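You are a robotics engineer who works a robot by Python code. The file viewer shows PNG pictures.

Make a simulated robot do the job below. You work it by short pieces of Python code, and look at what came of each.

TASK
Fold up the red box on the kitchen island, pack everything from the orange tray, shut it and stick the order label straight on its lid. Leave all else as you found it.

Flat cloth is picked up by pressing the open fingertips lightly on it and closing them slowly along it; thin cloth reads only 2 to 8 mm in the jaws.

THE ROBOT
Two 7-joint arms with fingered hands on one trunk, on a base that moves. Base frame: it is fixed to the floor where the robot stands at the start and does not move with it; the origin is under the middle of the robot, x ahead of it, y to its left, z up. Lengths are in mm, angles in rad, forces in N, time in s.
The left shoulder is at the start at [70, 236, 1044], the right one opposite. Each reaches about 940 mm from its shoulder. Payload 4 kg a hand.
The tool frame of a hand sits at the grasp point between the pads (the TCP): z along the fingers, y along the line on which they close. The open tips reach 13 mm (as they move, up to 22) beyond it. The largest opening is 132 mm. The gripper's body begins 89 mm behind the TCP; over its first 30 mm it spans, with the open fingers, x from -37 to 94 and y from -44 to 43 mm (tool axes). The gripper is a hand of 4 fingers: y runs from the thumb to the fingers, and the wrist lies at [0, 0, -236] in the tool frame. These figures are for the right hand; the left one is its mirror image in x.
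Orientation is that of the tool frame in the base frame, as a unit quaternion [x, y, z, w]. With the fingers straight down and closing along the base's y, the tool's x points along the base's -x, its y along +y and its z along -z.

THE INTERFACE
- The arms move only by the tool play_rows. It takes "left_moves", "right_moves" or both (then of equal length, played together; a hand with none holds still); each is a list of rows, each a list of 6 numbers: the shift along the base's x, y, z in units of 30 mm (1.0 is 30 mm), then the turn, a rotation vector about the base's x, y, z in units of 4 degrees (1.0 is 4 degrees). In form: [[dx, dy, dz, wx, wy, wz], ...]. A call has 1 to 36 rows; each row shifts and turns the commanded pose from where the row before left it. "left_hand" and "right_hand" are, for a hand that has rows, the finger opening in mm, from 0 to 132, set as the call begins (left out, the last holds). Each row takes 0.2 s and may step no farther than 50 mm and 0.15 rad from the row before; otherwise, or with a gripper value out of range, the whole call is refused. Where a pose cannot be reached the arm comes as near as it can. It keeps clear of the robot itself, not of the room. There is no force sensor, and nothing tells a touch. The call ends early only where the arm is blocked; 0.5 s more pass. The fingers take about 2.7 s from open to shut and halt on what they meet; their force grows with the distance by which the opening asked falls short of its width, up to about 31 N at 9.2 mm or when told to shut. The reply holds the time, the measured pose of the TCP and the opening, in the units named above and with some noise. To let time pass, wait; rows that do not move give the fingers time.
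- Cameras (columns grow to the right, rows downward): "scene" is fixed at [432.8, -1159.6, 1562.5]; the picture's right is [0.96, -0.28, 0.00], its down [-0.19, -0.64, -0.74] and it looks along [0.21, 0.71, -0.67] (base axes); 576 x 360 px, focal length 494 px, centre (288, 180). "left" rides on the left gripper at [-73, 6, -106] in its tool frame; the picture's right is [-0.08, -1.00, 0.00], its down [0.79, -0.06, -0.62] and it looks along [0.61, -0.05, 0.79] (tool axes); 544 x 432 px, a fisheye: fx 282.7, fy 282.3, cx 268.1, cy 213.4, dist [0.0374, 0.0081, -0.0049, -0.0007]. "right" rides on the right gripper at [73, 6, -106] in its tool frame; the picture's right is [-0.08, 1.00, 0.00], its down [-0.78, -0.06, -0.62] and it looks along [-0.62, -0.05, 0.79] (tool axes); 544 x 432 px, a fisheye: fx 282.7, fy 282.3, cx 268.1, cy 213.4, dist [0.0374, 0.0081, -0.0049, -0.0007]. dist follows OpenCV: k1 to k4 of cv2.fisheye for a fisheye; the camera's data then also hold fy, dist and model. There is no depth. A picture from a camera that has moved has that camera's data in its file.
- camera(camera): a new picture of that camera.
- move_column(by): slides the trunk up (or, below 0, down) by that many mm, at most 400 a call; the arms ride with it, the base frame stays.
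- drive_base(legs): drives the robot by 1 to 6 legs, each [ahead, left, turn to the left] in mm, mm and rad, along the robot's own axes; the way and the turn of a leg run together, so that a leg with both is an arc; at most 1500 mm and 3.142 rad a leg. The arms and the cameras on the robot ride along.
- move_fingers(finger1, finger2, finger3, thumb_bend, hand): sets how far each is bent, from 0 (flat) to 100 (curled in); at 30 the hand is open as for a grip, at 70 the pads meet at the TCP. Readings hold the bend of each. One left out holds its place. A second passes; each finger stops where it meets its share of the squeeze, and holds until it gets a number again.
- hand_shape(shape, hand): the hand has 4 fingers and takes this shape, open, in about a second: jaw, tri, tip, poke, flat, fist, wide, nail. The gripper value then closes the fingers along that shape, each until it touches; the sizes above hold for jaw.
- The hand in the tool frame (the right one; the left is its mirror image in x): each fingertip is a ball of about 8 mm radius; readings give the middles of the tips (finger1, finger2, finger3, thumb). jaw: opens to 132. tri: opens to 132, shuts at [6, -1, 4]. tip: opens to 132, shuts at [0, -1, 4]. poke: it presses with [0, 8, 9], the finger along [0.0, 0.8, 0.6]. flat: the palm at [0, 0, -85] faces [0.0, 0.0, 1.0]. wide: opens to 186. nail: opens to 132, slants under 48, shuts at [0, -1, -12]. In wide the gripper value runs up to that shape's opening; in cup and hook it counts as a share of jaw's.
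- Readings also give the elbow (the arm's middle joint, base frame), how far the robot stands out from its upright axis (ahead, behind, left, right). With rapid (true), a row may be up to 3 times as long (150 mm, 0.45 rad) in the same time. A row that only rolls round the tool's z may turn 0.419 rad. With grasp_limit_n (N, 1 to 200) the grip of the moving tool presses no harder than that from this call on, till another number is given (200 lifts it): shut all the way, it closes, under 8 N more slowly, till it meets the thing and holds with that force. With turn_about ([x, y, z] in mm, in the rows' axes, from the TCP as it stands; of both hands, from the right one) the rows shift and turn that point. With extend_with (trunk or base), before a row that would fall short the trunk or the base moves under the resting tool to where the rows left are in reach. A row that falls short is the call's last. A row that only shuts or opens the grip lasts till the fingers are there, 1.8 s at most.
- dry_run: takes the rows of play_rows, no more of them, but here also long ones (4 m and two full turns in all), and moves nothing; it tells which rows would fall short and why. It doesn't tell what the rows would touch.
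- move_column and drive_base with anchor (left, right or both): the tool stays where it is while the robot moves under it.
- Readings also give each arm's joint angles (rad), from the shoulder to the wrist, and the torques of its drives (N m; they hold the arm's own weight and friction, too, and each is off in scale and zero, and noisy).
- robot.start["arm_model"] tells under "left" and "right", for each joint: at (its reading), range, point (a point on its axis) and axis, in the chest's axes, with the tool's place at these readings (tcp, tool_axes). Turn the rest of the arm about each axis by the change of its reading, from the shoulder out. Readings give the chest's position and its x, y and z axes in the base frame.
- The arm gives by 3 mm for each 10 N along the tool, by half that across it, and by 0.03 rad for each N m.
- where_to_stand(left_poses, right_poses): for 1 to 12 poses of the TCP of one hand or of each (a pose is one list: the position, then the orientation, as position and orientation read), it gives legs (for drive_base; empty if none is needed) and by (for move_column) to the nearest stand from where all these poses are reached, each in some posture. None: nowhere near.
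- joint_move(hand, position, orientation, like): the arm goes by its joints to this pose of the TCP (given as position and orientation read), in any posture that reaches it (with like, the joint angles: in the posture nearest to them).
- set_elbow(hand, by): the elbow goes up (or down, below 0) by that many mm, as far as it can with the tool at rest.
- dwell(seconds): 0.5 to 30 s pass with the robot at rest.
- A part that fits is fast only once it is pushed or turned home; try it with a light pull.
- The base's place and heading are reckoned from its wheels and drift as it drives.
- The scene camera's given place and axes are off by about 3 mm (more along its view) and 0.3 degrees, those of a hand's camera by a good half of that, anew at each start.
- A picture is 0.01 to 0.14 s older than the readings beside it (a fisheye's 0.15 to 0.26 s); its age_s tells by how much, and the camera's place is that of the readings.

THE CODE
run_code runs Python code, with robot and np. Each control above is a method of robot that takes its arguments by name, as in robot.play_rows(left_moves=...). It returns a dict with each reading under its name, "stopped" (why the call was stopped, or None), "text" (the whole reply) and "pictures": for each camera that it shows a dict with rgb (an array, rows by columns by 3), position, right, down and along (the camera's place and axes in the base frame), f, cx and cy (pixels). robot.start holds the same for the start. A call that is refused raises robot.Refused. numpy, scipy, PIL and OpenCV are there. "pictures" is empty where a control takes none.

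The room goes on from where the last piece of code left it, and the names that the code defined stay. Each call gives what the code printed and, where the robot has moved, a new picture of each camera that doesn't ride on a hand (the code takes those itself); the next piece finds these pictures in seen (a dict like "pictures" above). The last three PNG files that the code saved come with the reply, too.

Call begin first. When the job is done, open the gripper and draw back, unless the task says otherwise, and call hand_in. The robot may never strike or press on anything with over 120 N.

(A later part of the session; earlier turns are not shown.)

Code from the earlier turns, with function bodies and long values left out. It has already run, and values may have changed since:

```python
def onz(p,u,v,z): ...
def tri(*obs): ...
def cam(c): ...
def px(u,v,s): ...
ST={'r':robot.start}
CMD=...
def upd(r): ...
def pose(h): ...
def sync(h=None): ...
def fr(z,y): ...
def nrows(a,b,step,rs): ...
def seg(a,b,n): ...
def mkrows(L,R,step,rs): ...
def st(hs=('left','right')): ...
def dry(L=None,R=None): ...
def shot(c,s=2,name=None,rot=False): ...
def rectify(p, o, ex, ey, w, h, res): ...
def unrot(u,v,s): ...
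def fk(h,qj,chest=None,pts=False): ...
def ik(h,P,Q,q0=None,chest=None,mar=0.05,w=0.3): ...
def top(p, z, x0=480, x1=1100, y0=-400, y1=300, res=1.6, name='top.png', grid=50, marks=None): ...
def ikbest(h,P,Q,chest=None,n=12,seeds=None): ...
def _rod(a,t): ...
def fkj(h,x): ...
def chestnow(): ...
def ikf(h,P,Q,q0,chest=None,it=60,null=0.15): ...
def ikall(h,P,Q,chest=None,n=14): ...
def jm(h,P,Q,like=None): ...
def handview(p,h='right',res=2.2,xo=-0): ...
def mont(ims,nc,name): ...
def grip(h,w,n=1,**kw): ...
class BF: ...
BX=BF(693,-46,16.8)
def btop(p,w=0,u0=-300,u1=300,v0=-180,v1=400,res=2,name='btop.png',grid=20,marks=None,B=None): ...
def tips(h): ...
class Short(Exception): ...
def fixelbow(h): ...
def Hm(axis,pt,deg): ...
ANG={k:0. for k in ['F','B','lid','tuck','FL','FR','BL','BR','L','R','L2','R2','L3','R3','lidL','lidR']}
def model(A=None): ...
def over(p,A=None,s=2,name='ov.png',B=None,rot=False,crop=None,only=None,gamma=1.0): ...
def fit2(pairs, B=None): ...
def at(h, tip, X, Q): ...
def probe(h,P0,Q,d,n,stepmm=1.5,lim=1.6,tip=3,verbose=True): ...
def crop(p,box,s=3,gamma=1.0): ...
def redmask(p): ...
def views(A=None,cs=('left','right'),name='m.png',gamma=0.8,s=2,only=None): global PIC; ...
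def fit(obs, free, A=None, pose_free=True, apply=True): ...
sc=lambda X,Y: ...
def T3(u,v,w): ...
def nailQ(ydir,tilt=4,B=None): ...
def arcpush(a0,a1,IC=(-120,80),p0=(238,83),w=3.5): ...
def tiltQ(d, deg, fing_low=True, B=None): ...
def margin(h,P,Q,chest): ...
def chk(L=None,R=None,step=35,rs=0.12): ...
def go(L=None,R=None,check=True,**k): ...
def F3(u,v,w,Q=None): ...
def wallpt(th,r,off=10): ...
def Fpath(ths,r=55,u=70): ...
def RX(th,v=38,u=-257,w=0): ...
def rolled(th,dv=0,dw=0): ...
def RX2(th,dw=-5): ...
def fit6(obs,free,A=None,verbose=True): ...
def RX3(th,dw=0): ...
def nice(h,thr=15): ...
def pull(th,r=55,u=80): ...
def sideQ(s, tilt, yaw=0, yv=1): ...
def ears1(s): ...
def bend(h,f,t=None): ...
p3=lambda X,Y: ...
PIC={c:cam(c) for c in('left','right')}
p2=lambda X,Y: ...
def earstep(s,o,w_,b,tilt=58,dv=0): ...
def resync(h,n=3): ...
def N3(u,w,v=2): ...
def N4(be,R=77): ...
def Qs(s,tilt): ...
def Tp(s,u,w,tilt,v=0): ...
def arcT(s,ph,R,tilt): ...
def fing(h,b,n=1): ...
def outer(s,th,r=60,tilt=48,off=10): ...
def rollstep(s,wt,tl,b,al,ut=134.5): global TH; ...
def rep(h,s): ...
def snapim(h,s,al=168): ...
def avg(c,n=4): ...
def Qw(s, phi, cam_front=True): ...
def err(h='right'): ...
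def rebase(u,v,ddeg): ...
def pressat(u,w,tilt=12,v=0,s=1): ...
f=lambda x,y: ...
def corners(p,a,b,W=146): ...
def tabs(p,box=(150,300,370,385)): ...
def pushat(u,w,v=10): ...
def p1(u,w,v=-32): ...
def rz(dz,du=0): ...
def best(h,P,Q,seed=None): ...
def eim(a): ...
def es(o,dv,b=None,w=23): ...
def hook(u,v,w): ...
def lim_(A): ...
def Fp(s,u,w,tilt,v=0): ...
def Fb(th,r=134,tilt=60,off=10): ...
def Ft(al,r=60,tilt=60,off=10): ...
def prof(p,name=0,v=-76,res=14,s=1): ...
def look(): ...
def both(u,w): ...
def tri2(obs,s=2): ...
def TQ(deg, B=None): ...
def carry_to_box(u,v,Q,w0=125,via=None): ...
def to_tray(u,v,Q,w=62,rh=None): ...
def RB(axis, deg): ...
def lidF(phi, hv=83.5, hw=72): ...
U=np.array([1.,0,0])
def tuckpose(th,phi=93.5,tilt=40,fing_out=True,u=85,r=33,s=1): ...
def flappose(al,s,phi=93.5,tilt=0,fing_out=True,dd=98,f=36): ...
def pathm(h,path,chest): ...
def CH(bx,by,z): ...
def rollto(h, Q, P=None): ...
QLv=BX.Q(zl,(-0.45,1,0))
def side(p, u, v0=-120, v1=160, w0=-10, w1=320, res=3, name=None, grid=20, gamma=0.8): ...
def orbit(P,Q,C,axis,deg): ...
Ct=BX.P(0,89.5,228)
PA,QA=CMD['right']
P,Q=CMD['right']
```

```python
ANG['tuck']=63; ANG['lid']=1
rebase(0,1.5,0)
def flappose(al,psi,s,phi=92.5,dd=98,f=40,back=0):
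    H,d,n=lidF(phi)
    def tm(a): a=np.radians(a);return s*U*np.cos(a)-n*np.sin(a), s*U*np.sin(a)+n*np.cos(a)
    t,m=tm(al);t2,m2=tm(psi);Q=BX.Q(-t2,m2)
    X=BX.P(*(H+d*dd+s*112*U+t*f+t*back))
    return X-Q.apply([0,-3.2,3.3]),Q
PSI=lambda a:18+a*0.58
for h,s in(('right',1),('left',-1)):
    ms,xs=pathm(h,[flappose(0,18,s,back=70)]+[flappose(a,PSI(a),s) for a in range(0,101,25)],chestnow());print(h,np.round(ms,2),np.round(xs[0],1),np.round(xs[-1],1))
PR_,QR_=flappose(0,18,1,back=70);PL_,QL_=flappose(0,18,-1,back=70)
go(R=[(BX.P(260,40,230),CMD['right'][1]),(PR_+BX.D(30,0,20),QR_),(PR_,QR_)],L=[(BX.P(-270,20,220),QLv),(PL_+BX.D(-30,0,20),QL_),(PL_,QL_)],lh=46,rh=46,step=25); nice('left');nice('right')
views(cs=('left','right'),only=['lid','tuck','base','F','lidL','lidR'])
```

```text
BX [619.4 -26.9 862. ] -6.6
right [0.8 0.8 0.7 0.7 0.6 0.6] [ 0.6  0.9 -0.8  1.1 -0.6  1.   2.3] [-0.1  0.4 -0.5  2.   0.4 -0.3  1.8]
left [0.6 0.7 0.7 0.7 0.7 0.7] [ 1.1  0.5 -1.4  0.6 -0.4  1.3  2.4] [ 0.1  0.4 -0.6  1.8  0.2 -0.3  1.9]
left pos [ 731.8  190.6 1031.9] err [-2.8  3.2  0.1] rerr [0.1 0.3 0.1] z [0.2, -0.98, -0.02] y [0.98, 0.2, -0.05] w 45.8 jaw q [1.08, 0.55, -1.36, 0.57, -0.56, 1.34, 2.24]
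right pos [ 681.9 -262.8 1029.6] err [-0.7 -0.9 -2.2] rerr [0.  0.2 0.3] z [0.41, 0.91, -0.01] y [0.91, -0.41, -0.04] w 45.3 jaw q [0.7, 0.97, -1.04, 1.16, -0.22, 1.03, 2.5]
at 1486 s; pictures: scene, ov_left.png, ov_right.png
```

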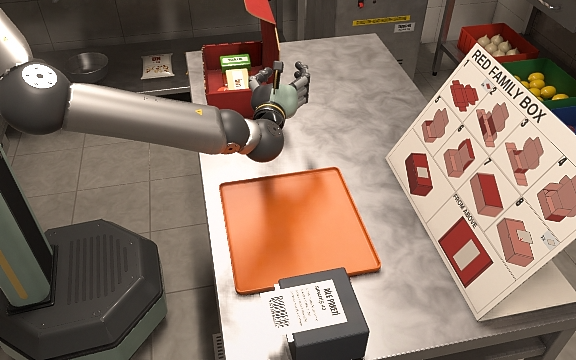

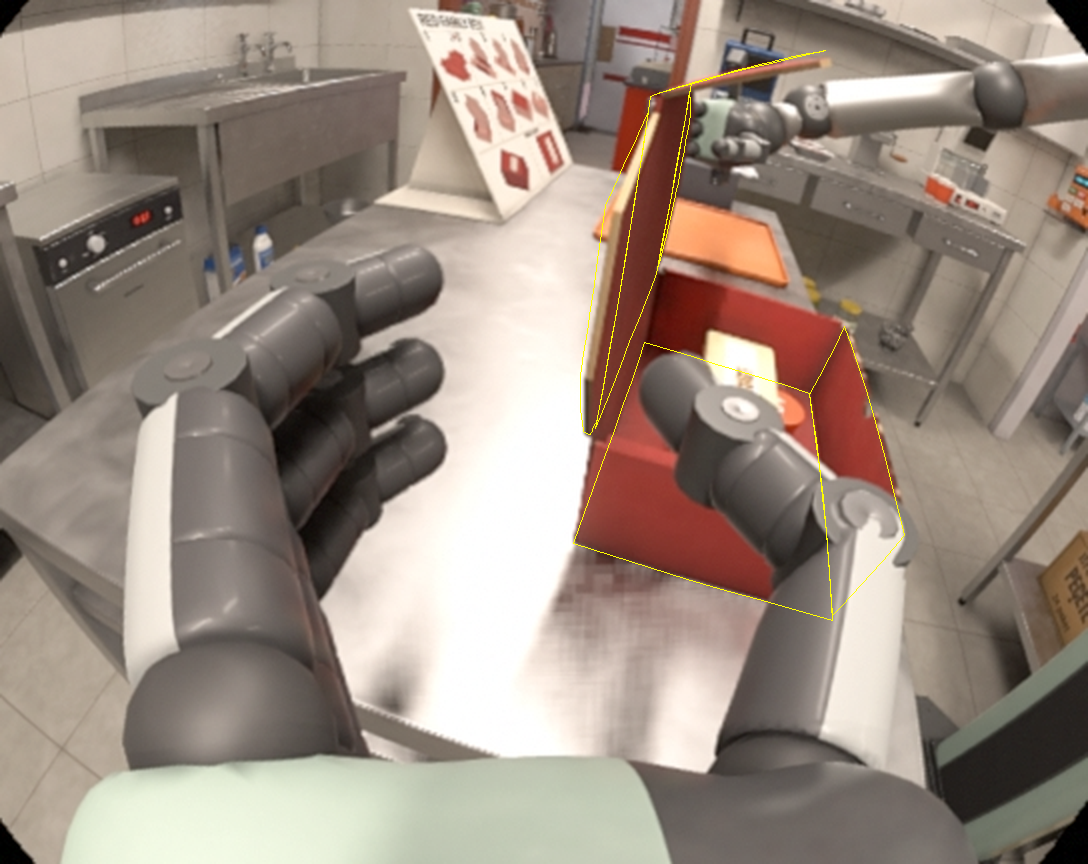

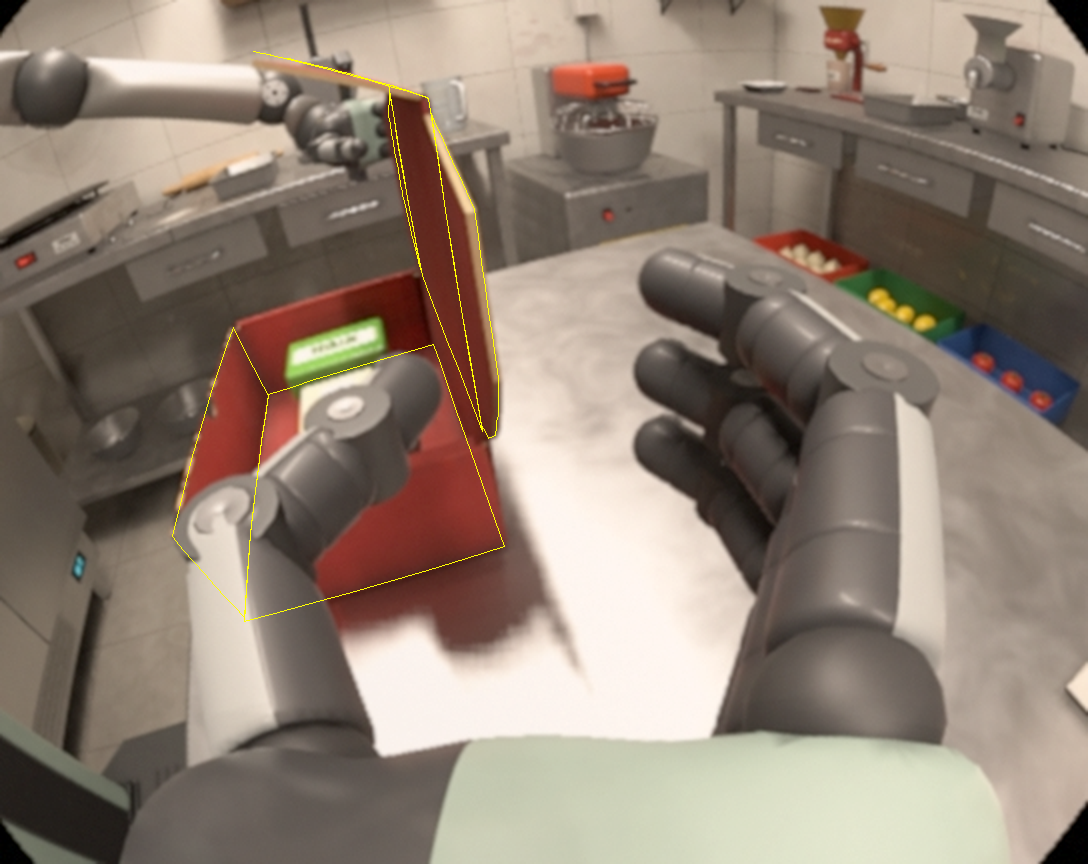

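```python
ANG['tuck']=66
OFF={'left':np.array([2.5,-3.0,0]),'right':np.array([0.7,0.8,1.0])}
def fp(h,al,**k):
    s=1 if h=='right' else -1; P,Q=flappose(al,k.pop('psi',PSI(al)),s,**k); return P+OFF[h],Q
go(L=[fp('left',0,back=25),fp('left',0)],R=[fp('right',0,back=25),fp('right',0)],step=12)
for h in('left','right'): print(np.round(BX.inv(tips(h)),1).tolist())
upd(robot.play_rows(left_moves=[[0.]*6]*6,right_moves=[[0.]*6]*6,left_hand=0,right_hand=0,grasp_limit_n=15)); st()
for h in('left','right'): print(np.round(BX.inv(tips(h)),1).tolist())
views(cs=('left','right'),only=['lid','tuck','base','F','lidL','lidR'])
```

```text
left pos [ 726.7  117.1 1032.8] err [-2.4  2.2  1. ] rerr [0.1 0.1 0. ] z [0.2, -0.98, -0.02] y [0.98, 0.2, -0.04] w 45.8 jaw q [1.0, 0.55, -1.18, 0.79, -0.62, 1.09, 2.2]
right pos [ 691.4 -192.  1032. ] err [ 0.  -0.5 -0.8] rerr [0.  0.2 0.3] z [0.41, 0.91, -0.01] y [0.91, -0.41, -0.04] w 45.3 jaw q [0.72, 0.91, -1.08, 1.27, -0.16, 0.87, 2.54]
[[-160.2, 122.9, 192.5], [-160.1, 120.8, 169.2], [-159.7, 118.6, 147.1], [-143.0, 60.2, 171.6]]
[[159.9, 122.7, 191.0], [159.2, 120.7, 169.1], [160.0, 120.1, 145.6], [141.4, 60.9, 170.8]]
left pos [ 726.4  117.1 1032.5] err [-2.7  2.2  0.7] rerr [0.  0.1 0.1] z [0.2, -0.98, -0.01] y [0.98, 0.2, -0.04] w 0.2 jaw q [1.0, 0.55, -1.18, 0.79, -0.62, 1.09, 2.2]
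right pos [ 691.  -191.6 1031.6] err [-0.4 -0.1 -1.2] rerr [0.  0.2 0.3] z [0.41, 0.91, -0.01] y [0.91, -0.41, -0.04] w 1.3 jaw q [0.72, 0.91, -1.08, 1.27, -0.16, 0.87, 2.54]
[[-150.6, 96.9, 192.8], [-152.0, 95.8, 170.0], [-152.7, 95.6, 147.2], [-148.6, 80.8, 171.4]]
[[153.6, 97.6, 192.0], [151.8, 96.4, 169.9], [153.5, 95.8, 146.8], [149.7, 81.8, 170.0]]
at 1491 s; pictures: scene, ov_left.png, ov_right.png
```

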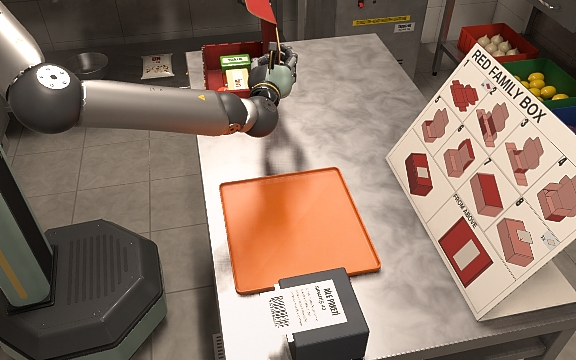

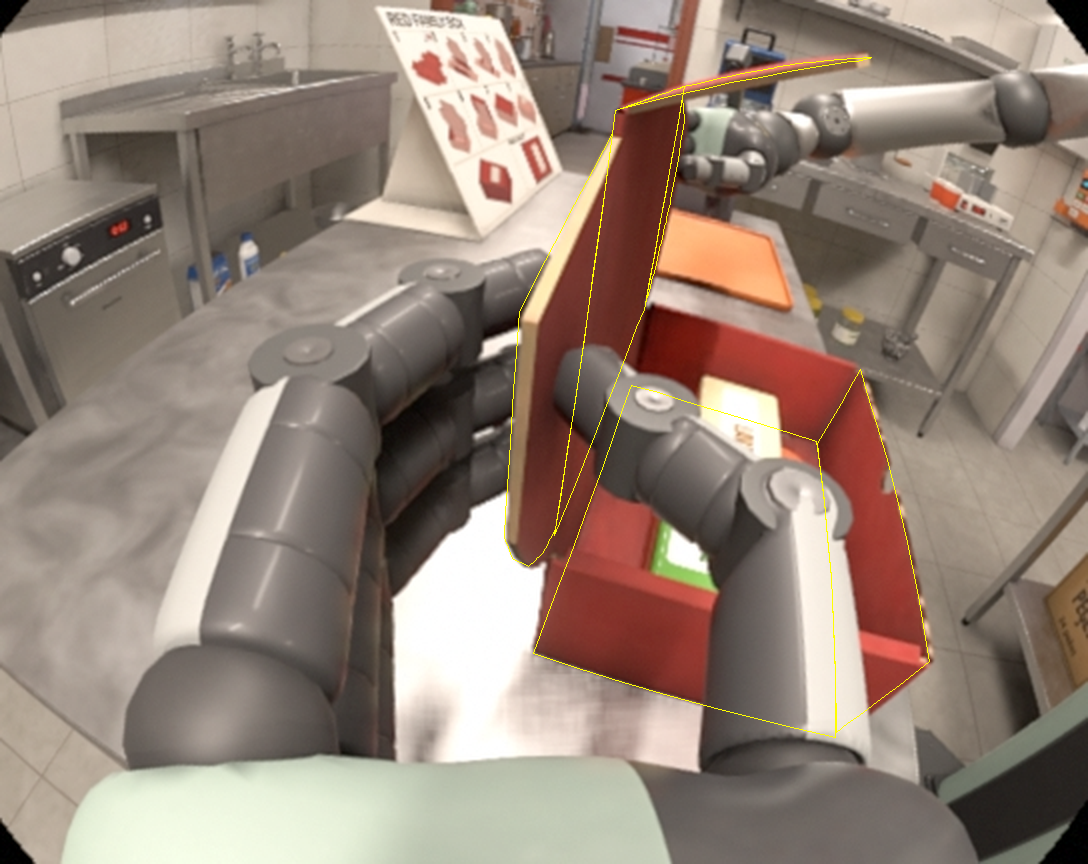

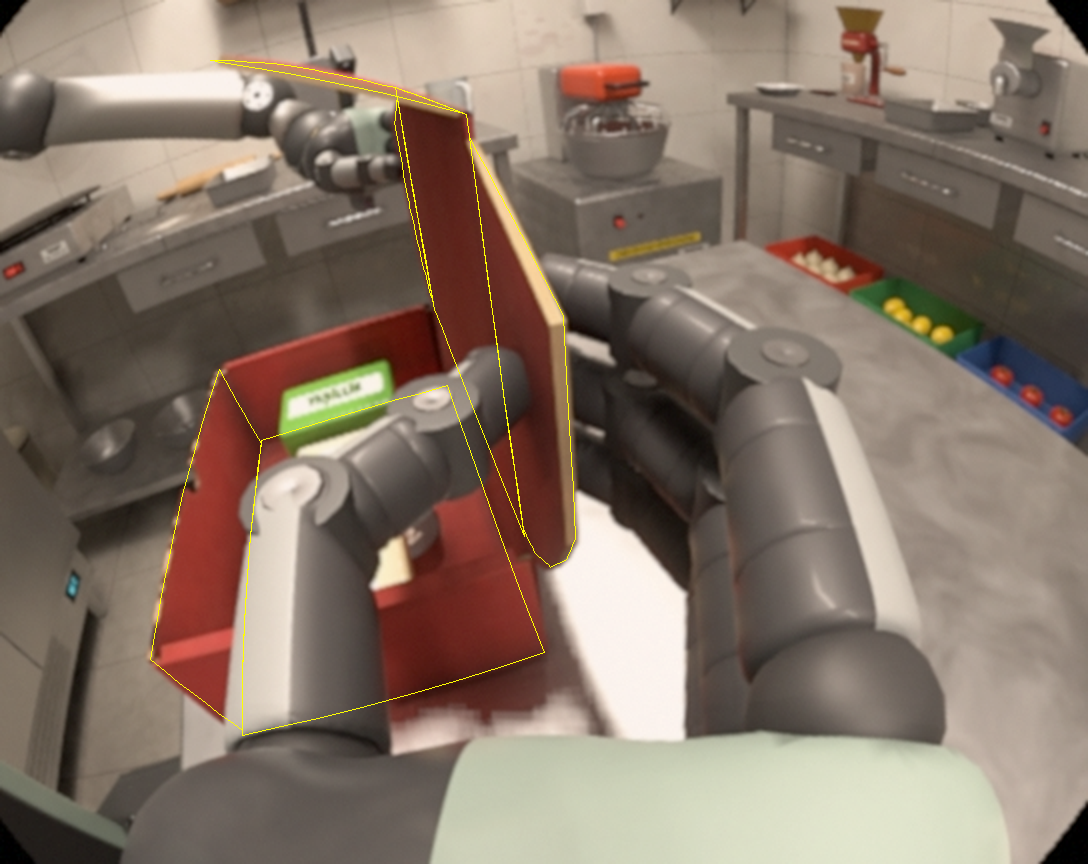

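```python
As=list(np.arange(5,46,5))
go(L=[fp('left',a) for a in As],R=[fp('right',a) for a in As],step=10,rs=0.06)
for h in('left','right'): print(np.round(BX.inv(tips(h)),1).tolist())
views({'lidL':45,'lidR':45},cs=('left','right'),only=['lid','tuck','base','F','lidL','lidR'])
```

```text
left pos [ 695.8  114.2 1033.2] err [-1.9  7.   0.1] rerr [0.1 0.3 0.6] z [0.62, -0.79, -0.04] y [0.79, 0.62, -0.03] w 1.1 jaw q [0.42, 0.71, -0.68, 1.56, -0.28, 0.33, 2.34]
right pos [ 661.9 -180.8 1032.6] err [-0.7 -3.9 -1.5] rerr [-0.3  0.3 -0.2] z [0.78, 0.63, -0.04] y [0.63, -0.78, -0.03] w 0.7 jaw q [0.34, 1.02, -0.91, 1.78, 0.22, 0.18, 2.54]
[[-147.8, 68.3, 194.2], [-150.3, 67.7, 170.7], [-151.6, 67.6, 147.8], [-141.3, 55.0, 170.8]]
[[148.1, 68.4, 192.9], [148.3, 68.6, 169.9], [149.7, 67.8, 147.0], [140.0, 54.7, 171.3]]
at 1493 s; pictures: scene, ov_left.png, ov_right.png
```

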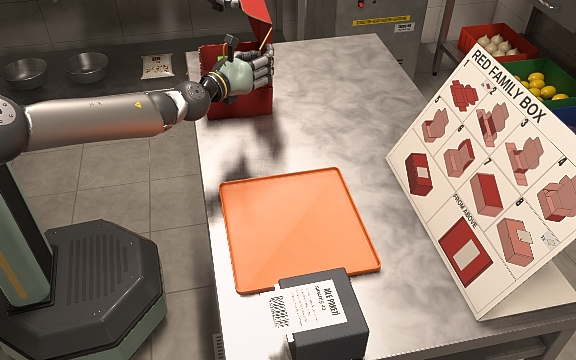

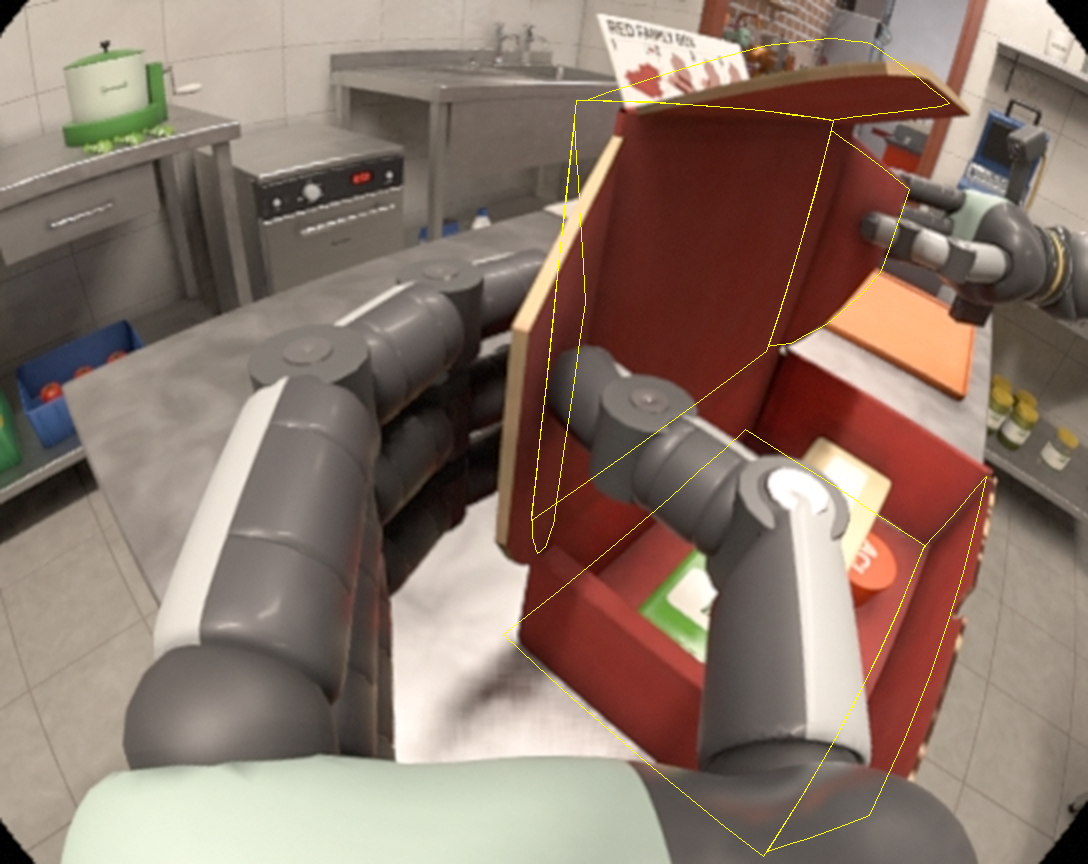

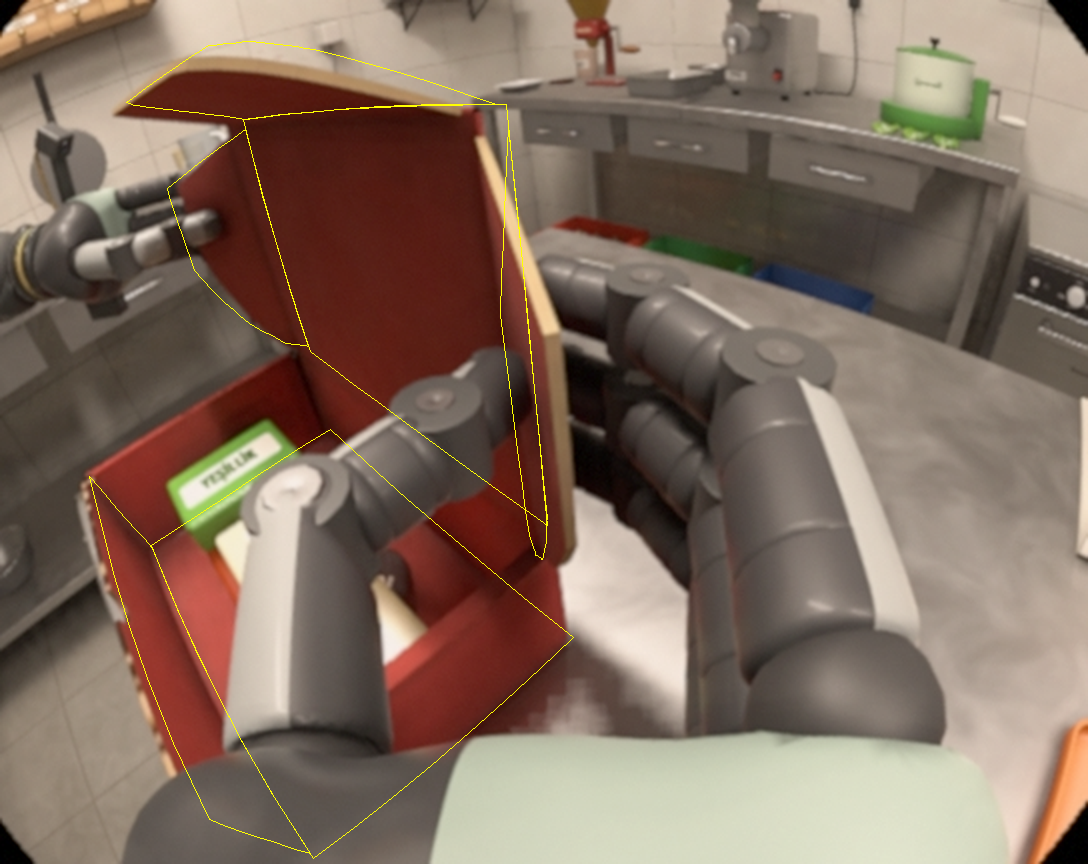

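```python
As=list(np.arange(50,81,5))
go(L=[fp('left',a) for a in As],R=[fp('right',a) for a in As],step=10,rs=0.06)
for h in('left','right'): print(np.round(BX.inv(tips(h)),1).tolist())
views({'lidL':75,'lidR':75},cs=('left','right'),only=['lid','tuck','base','F','lidL','lidR'])
```

```text
left pos [ 679.7   92.9 1034.6] err [-2.9  5.8  0.9] rerr [-0.1  0.5  0.5] z [0.85, -0.53, -0.05] y [0.52, 0.85, -0.02] w 0.2 jaw q [0.21, 0.6, -0.66, 1.82, 0.06, -0.13, 2.19]
right pos [ 650.5 -156.9 1033.3] err [-2.  -3.  -1.4] rerr [-0.3  0.2 -0. ] z [0.94, 0.32, -0.04] y [0.32, -0.95, -0.01] w 0.0 jaw q [0.22, 0.85, -0.93, 1.96, 0.54, -0.26, 2.25]
[[-127.9, 53.9, 195.0], [-129.2, 51.9, 172.2], [-129.6, 51.1, 149.2], [-115.7, 44.8, 172.1]]
[[128.2, 53.7, 193.7], [127.7, 52.8, 171.4], [129.2, 51.3, 147.6], [114.0, 44.0, 171.3]]
at 1495 s; pictures: scene, ov_left.png, ov_right.png
```

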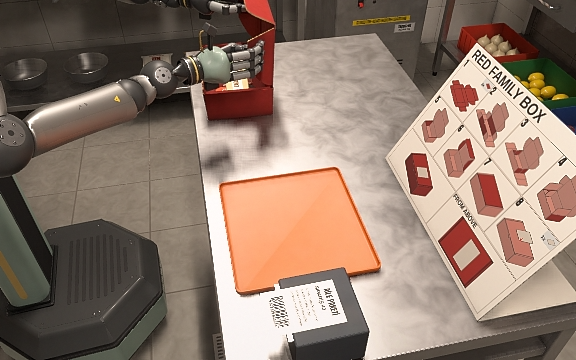

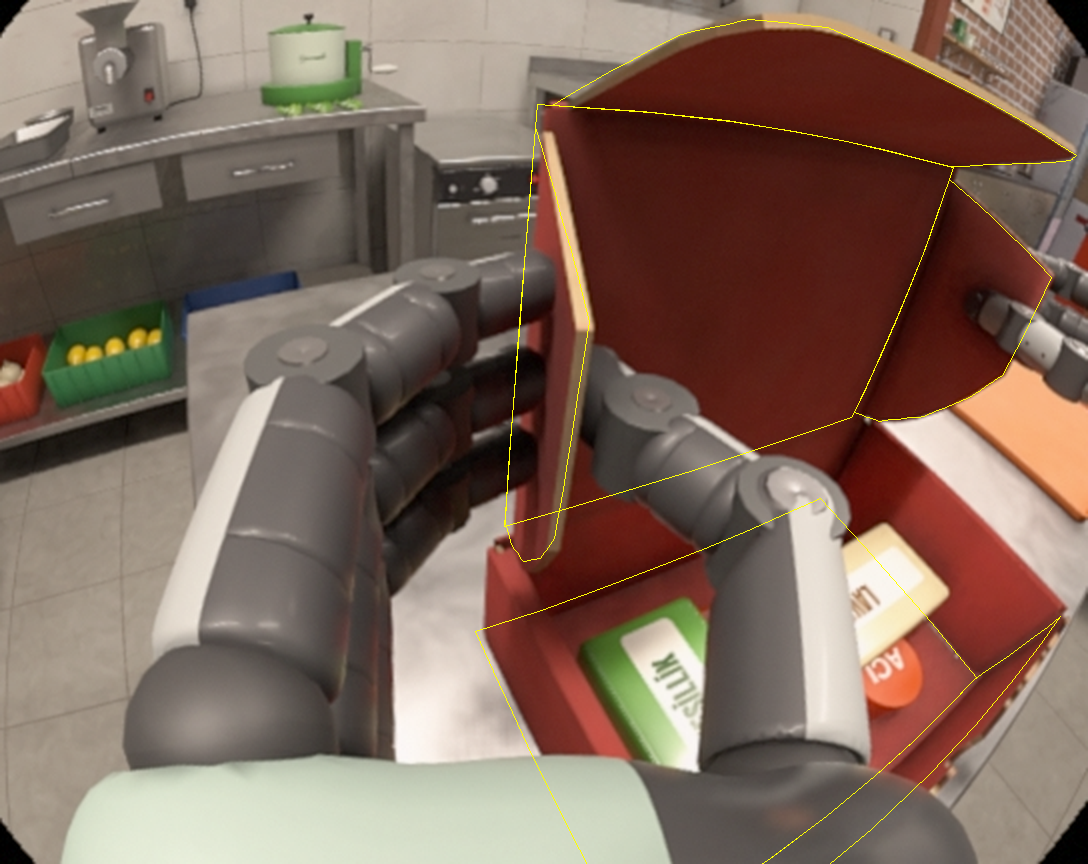

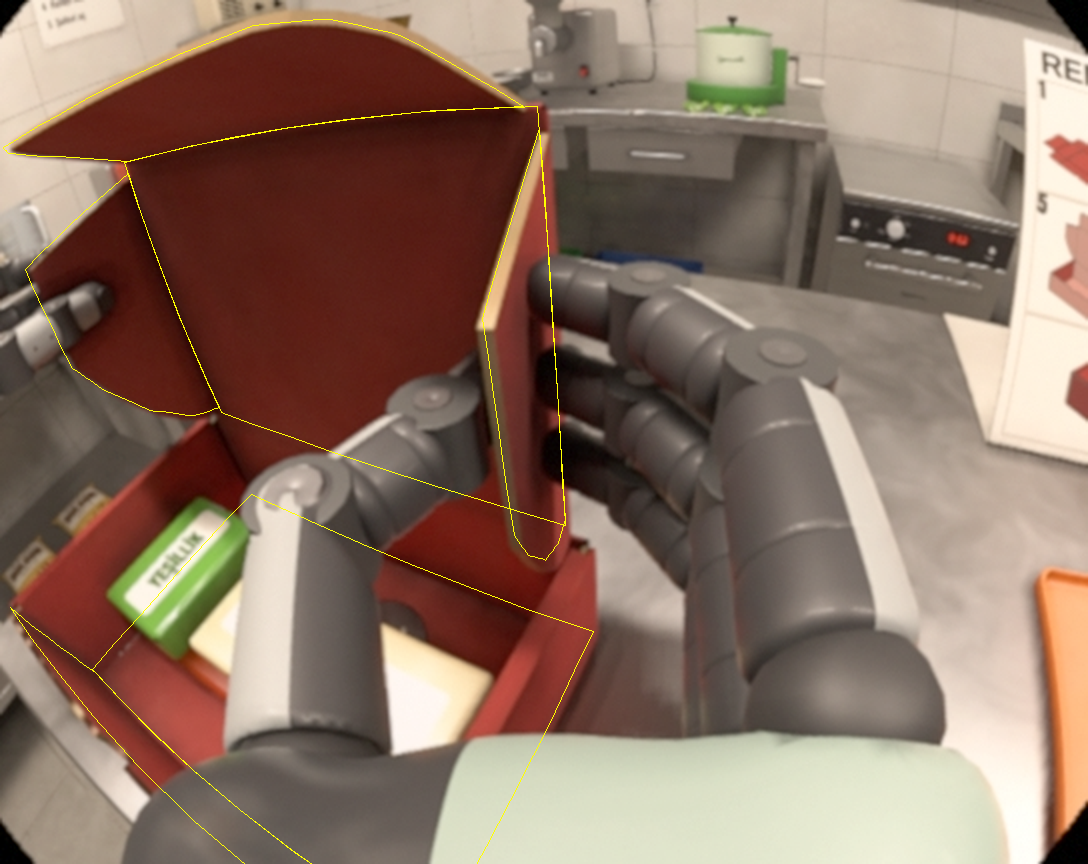

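```python
As=[85,90,95,98]
go(L=[fp('left',a) for a in As],R=[fp('right',a) for a in As],step=10,rs=0.06)
for h in('left','right'): print(np.round(BX.inv(tips(h)),1).tolist())
views({'lidL':93,'lidR':93},cs=('left',),only=['lid','tuck','base','F','lidL','lidR'])
As=[90,80,70,60]
go(L=[fp('left',a) for a in As],R=[fp('right',a) for a in As],step=10,rs=0.08)
upd(robot.play_rows(left_moves=[[0.]*6]*4,right_moves=[[0.]*6]*4,left_hand=30,right_hand=30))
go(L=[fp('left',60,back=70)],R=[fp('right',60,back=70)],step=12)
pl=cam('left');pr=cam('right')
over(pl,{'lidL':57,'lidR':57},name='a.png',gamma=0.8,only=['lid','tuck','base','F','lidL','lidR']);over(pr,{'lidL':57,'lidR':57},name='b.png',gamma=0.8,only=['lid','tuck','base','F','lidL','lidR']);
```

```text
left pos [ 677.    80.6 1034.6] err [-3.2  6.1  0.9] rerr [-0.2  0.7  0.6] z [0.93, -0.36, -0.05] y [0.36, 0.93, -0.02] w 0.1 jaw q [0.15, 0.46, -0.69, 1.86, 0.28, -0.28, 2.0]
right pos [ 651.2 -143.9 1032.3] err [-1.8 -2.9 -2.4] rerr [ 0.2  0.3 -0.5] z [0.99, 0.14, -0.05] y [0.14, -0.99, -0.02] w 0.0 jaw q [0.18, 0.66, -0.94, 1.96, 0.76, -0.39, 2.0]
[[-116.6, 52.3, 195.0], [-117.7, 49.9, 172.2], [-118.1, 48.9, 149.2], [-101.4, 45.3, 172.4]]
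[[116.7, 52.3, 192.6], [116.0, 51.5, 170.4], [117.2, 49.6, 146.6], [100.5, 46.4, 170.7]]
left pos [ 688.9  103.4 1034.1] err [-0.9  3.7  0.7] rerr [-0.1  0.1  0.1] z [0.72, -0.69, -0.04] y [0.69, 0.72, -0.03] w 0.1 jaw q [0.32, 0.69, -0.67, 1.69, -0.14, 0.13, 2.32]
right pos [ 656.2 -169.1 1032.8] err [-0.4 -1.3 -1.6] rerr [0.1 0.5 0.4] z [0.86, 0.52, -0.04] y [0.51, -0.86, -0.03] w 0.6 jaw q [0.27, 0.97, -0.91, 1.88, 0.34, -0.02, 2.45]
left pos [ 632.3  142.8 1037.2] err [-1.3  1.4  1.1] rerr [-0.1  0.   0. ] z [0.72, -0.69, -0.03] y [0.69, 0.72, -0.03] w 30.1 jaw q [0.14, 0.84, -0.59, 1.85, -0.08, 0.16, 2.35]
right pos [ 590.5 -195.6 1033.8] err [-1.9 -0.  -3.3] rerr [0.1 0.4 0.1] z [0.86, 0.51, -0.04] y [0.51, -0.86, -0.03] w 29.9 jaw q [0.12, 1.14, -0.92, 2.03, 0.49, 0.02, 2.45]
at 1504 s; pictures: scene, ov_left.png, a.png, b.png
```

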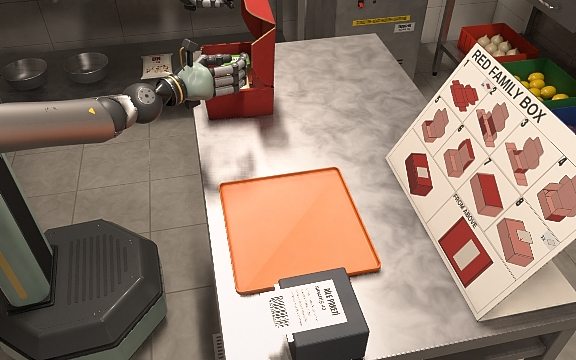

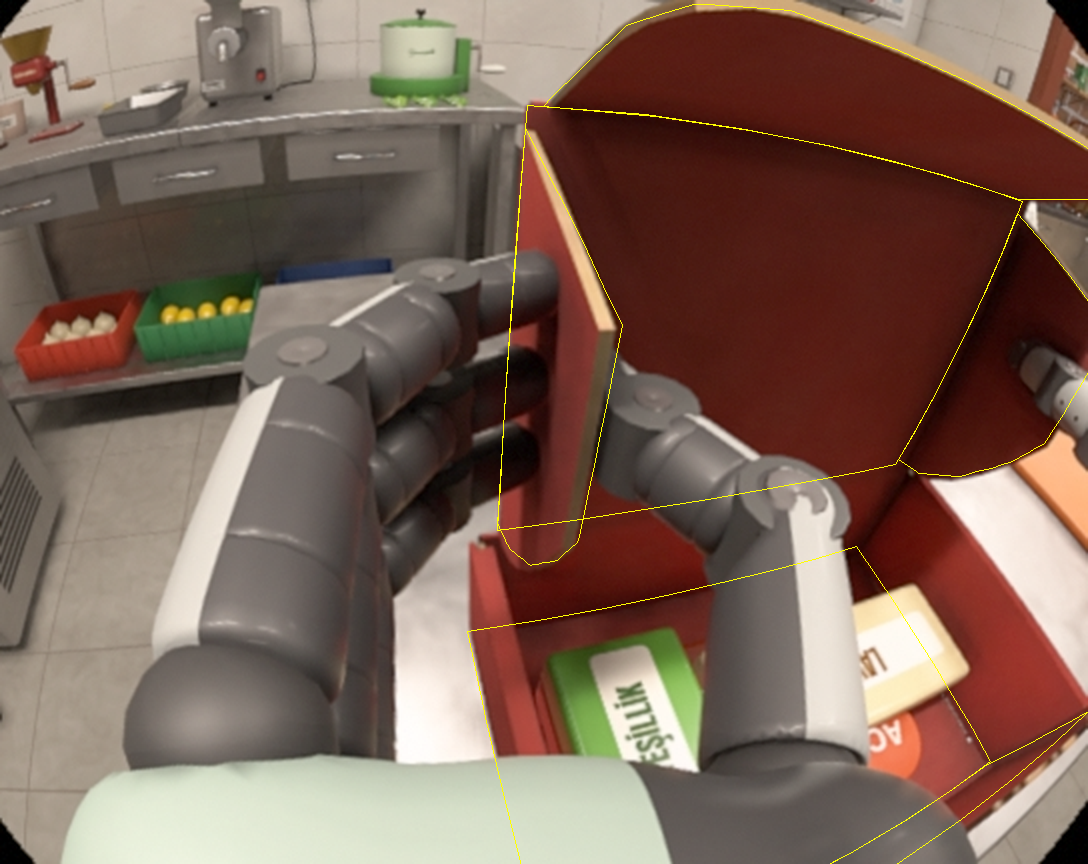

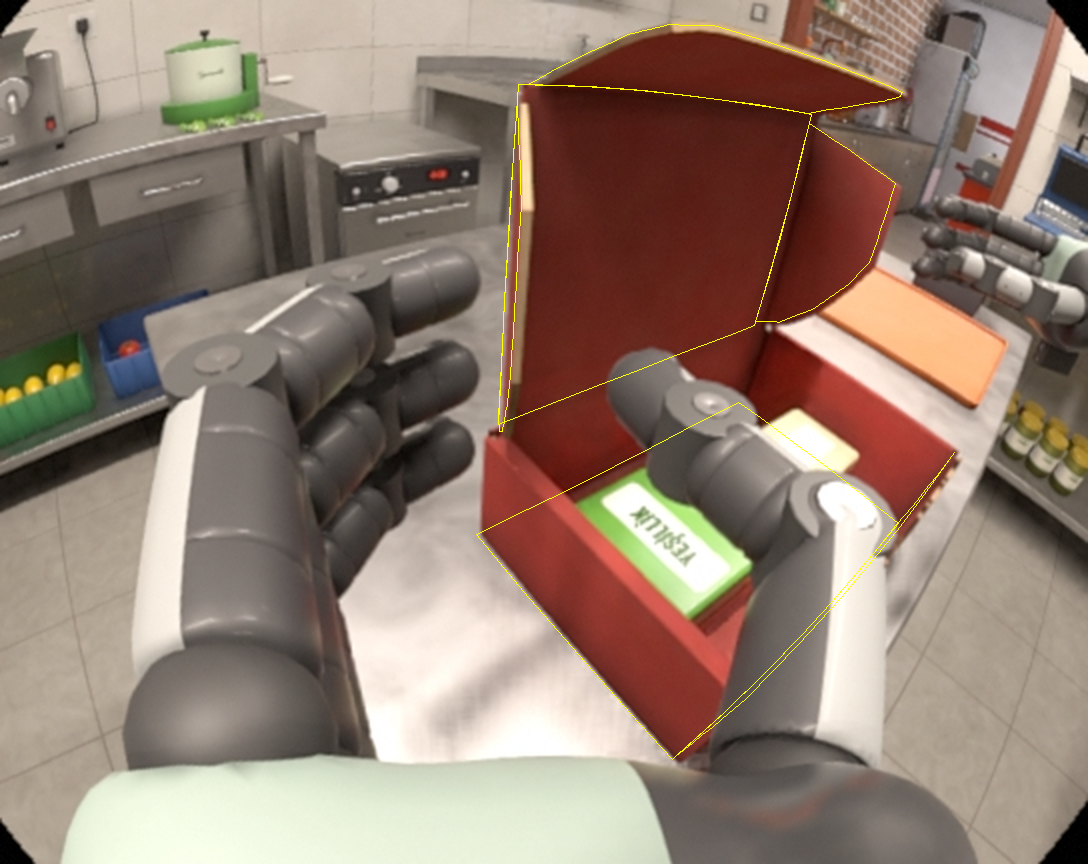

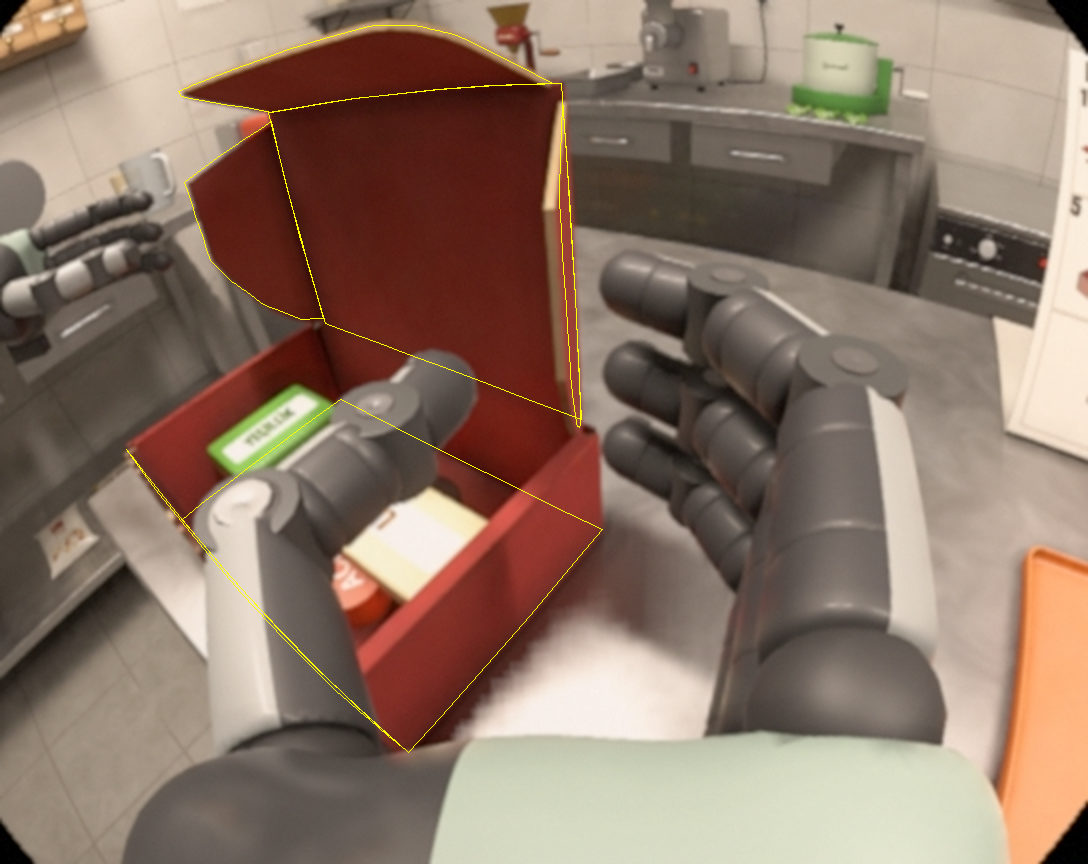

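```python
ANG['lidL']=ANG['lidR']=60
def QT(s,psi=14,dn=15):
    a=np.radians(psi);b=np.radians(dn)
    return BX.Q((-s*np.cos(a)*np.cos(b),np.sin(a)*np.cos(b),-np.sin(b)),(s*np.sin(a),np.cos(a),0))
def thumbX(s,al,phi,dd=110,f=35,off=9.3,hv=83.5):
    H,d,n=lidF(phi,hv);a=np.radians(al);t=s*U*np.cos(a)-n*np.sin(a);m=s*U*np.sin(a)+n*np.cos(a)
    return H+d*dd+s*112*U+t*f+m*off
THB=np.array([0,-64.,4])
def tp(h,al,phi,du=0,**k):
    s=1 if h=='right' else -1;Q=QT(s);return BX.P(*(thumbX(s,al,phi,**k)+s*du*U))-Q.apply(THB)+OFF[h],Q
for h in('left','right'):
    ms,xs=pathm(h,[tp(h,60,92.5,du=50),tp(h,60,92.5)]+[tp(h,95,p) for p in(92,70,50,28)],chestnow());print(h,np.round(ms,2),np.round(xs[0],1),np.round(xs[-1],1))
go(L=[(CMD['left'][0]+BX.D(-60,0,0),None),tp('left',60,92.5,du=70)],R=[(CMD['right'][0]+BX.D(60,0,0),None),tp('right',60,92.5,du=70)],step=20)
upd(robot.play_rows(left_moves=[[0.]*6]*6,right_moves=[[0.]*6]*6,left_hand=108,right_hand=108,grasp_limit_n=200));nice('left');nice('right')
go(L=[tp('left',60,92.5,du=30)],R=[tp('right',60,92.5,du=30)],step=15)
for h in('left','right'): print(ST['r'][h+'_fingertips'][3],np.round(BX.inv(tips(h)),1).tolist())
views(cs=('left','right'),only=['lid','tuck','base','F','lidL','lidR','L','R'])
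a=btop(PIC['left'],w=75,u0=-150,u1=150,v0=-110,v1=110,res=2.2,name=None);b=btop(PIC['right'],w=75,u0=-150,u1=150,v0=-110,v1=110,res=2.2,name=None);mont([a,b],2,'m2.png')
```

```text
left [0.4 0.6 0.7 0.7 0.8 0.8] [ 1.3  0.4 -1.7  0.5 -0.3  1.3  2.5] [ 1.   0.6 -1.4  1.  -0.6  0.9  2.2]
right [0.7 0.7 0.7 0.7 0.7 0.8] [ 1.   0.9 -1.2  1.  -0.7  0.9  2.3] [ 0.6  0.9 -0.9  1.4 -0.5  0.7  2.2]
left pos [ 772.   183.7 1045.3] err [ 1.   2.6 -0.7] rerr [ 0.1  0.1 -0. ] z [0.12, -0.96, -0.26] y [0.99, 0.13, -0.0] w 30.1 jaw q [1.28, 0.33, -1.76, 0.21, -0.43, 1.49, 2.4]
right pos [ 716.7 -265.4 1044.5] err [-0.4  0.2 -2.5] rerr [ 0.   0.1 -0. ] z [0.34, 0.9, -0.26] y [0.94, -0.35, -0.0] w 30.0 jaw q [1.04, 0.93, -1.23, 1.04, -0.62, 0.95, 2.29]
left pos [ 763.2  144.1 1046.5] err [-3.2  2.7  0.5] rerr [0.1 0.2 0. ] z [0.12, -0.96, -0.26] y [0.99, 0.13, -0.0] w 107.4 jaw q [1.29, 0.42, -1.6, 0.48, -0.65, 1.25, 2.22]
right pos [ 719.3 -226.4 1045.8] err [-2.4 -0.5 -1.2] rerr [ 0.   0.1 -0. ] z [0.34, 0.9, -0.26] y [0.94, -0.35, -0.0] w 107.8 jaw q [1.0, 0.91, -1.17, 1.13, -0.6, 0.85, 2.32]
[0.3, -64.3, 3.8] [[-190.3, 185.8, 205.2], [-195.6, 184.1, 182.9], [-201.9, 183.0, 160.1], [-167.3, 61.6, 183.4]]
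[0.0, -63.0, 3.9] [[190.0, 184.5, 204.6], [197.1, 183.2, 182.2], [201.2, 180.9, 160.6], [167.7, 61.9, 182.9]]
at 1512 s; pictures: scene, ov_left.png, ov_right.png, m2.png
```

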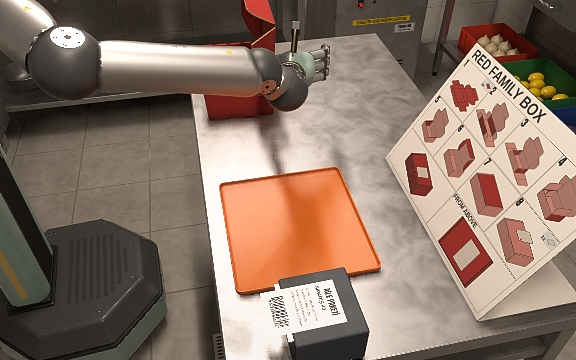

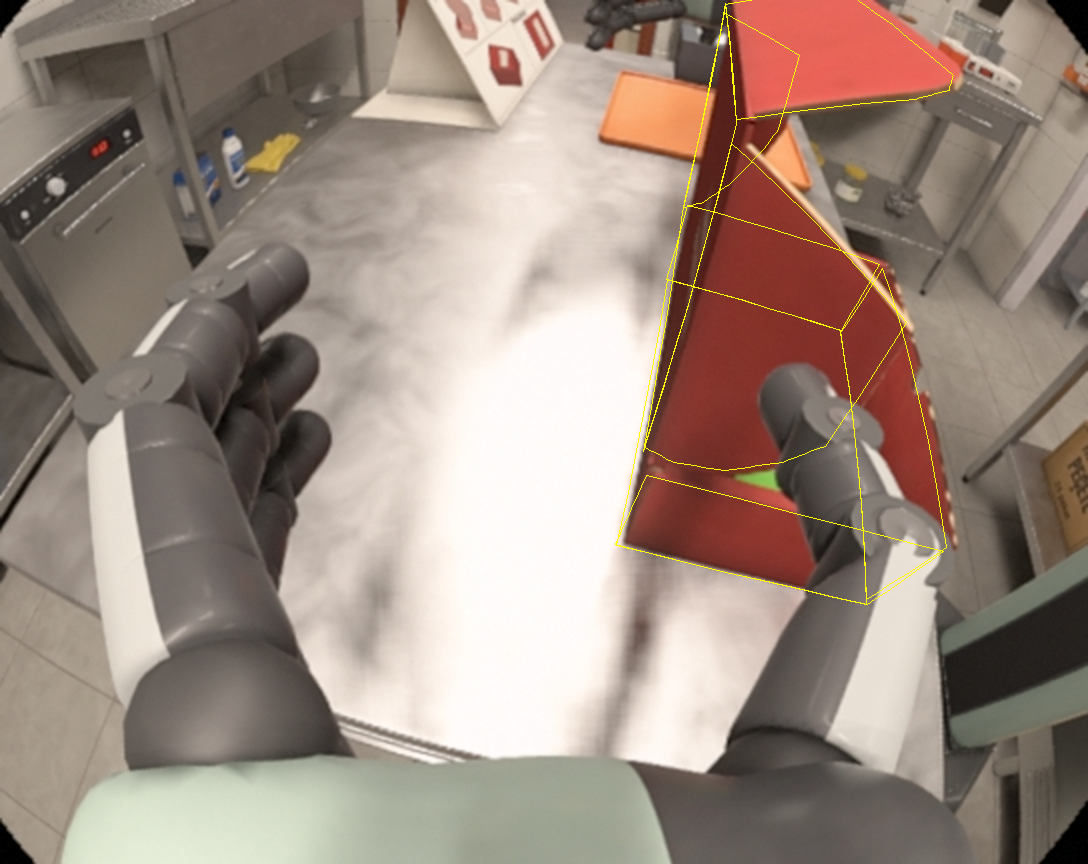

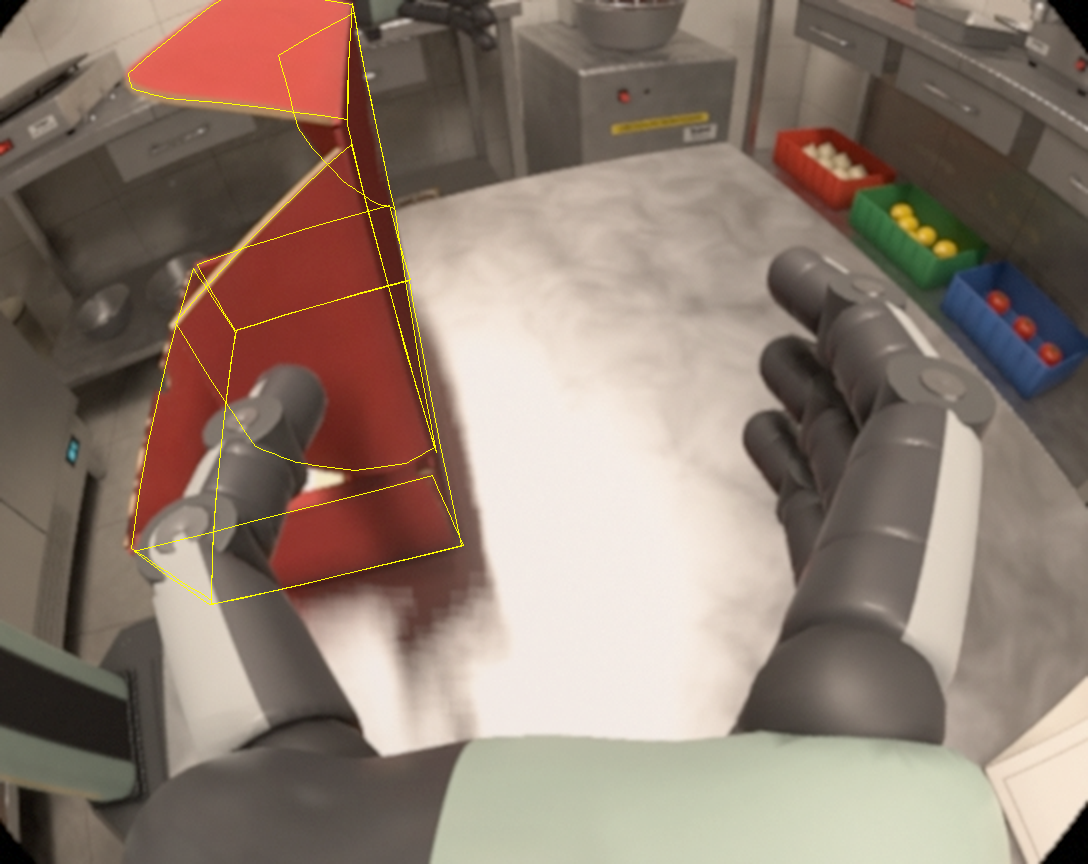

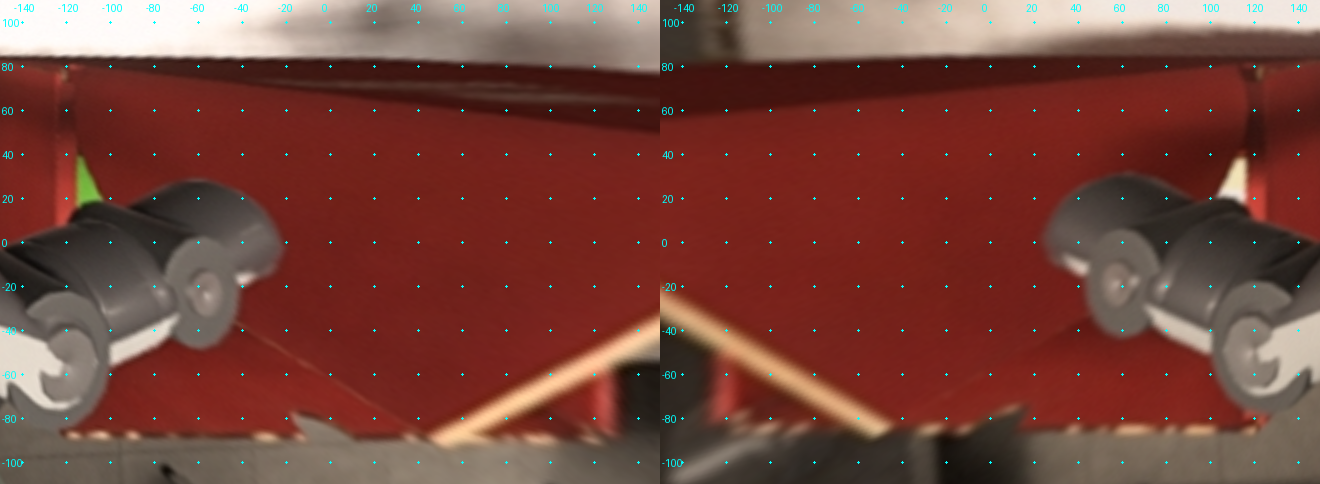

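```python
rebase(0,-2,0)
OFF['right']=np.array([2.,0.6,1.0])
def both_(seq,**k):
    go(L=[tp('left',a,p,du=d) for a,p,d in seq],R=[tp('right',a,p,du=d) for a,p,d in seq],**k)
    for h in('left','right'): print(h,'thumb',np.round(BX.inv(tips(h))[3],1),ST['r'][h+'_fingertips'][3])
both_([(60,92.5,4),(65,92.5,0),(72,92.5,-0.5),(80,92.5,-1),(88,92.5,-1.5),(96,92,-2)],step=6)
views({'lidL':96,'lidR':96},cs=('left','right'),only=['lid','tuck','lidL','lidR','F'])
```

```text
BX [617.4 -26.7 862. ] -6.6
left pos [ 743.8   95.4 1046.4] err [-3.6  4.1  0.2] rerr [ 0.   0.1 -0.2] z [0.12, -0.96, -0.26] y [0.99, 0.13, -0.0] w 107.5 jaw q [1.21, 0.49, -1.37, 0.76, -0.76, 0.98, 2.16]
right pos [ 714.3 -173.6 1045.3] err [-1.6 -0.6 -1.9] rerr [-0.   0.2  0.4] z [0.33, 0.91, -0.26] y [0.94, -0.35, -0.0] w 107.9 jaw q [0.96, 0.89, -1.15, 1.25, -0.54, 0.73, 2.39]
left thumb [-118.2   51.1  183.7] [0.1, -62.8, 2.8]
right thumb [115.7  51.8 181.7] [-0.7, -64.1, 4.4]
at 1515 s; pictures: scene, ov_left.png, ov_right.png
```

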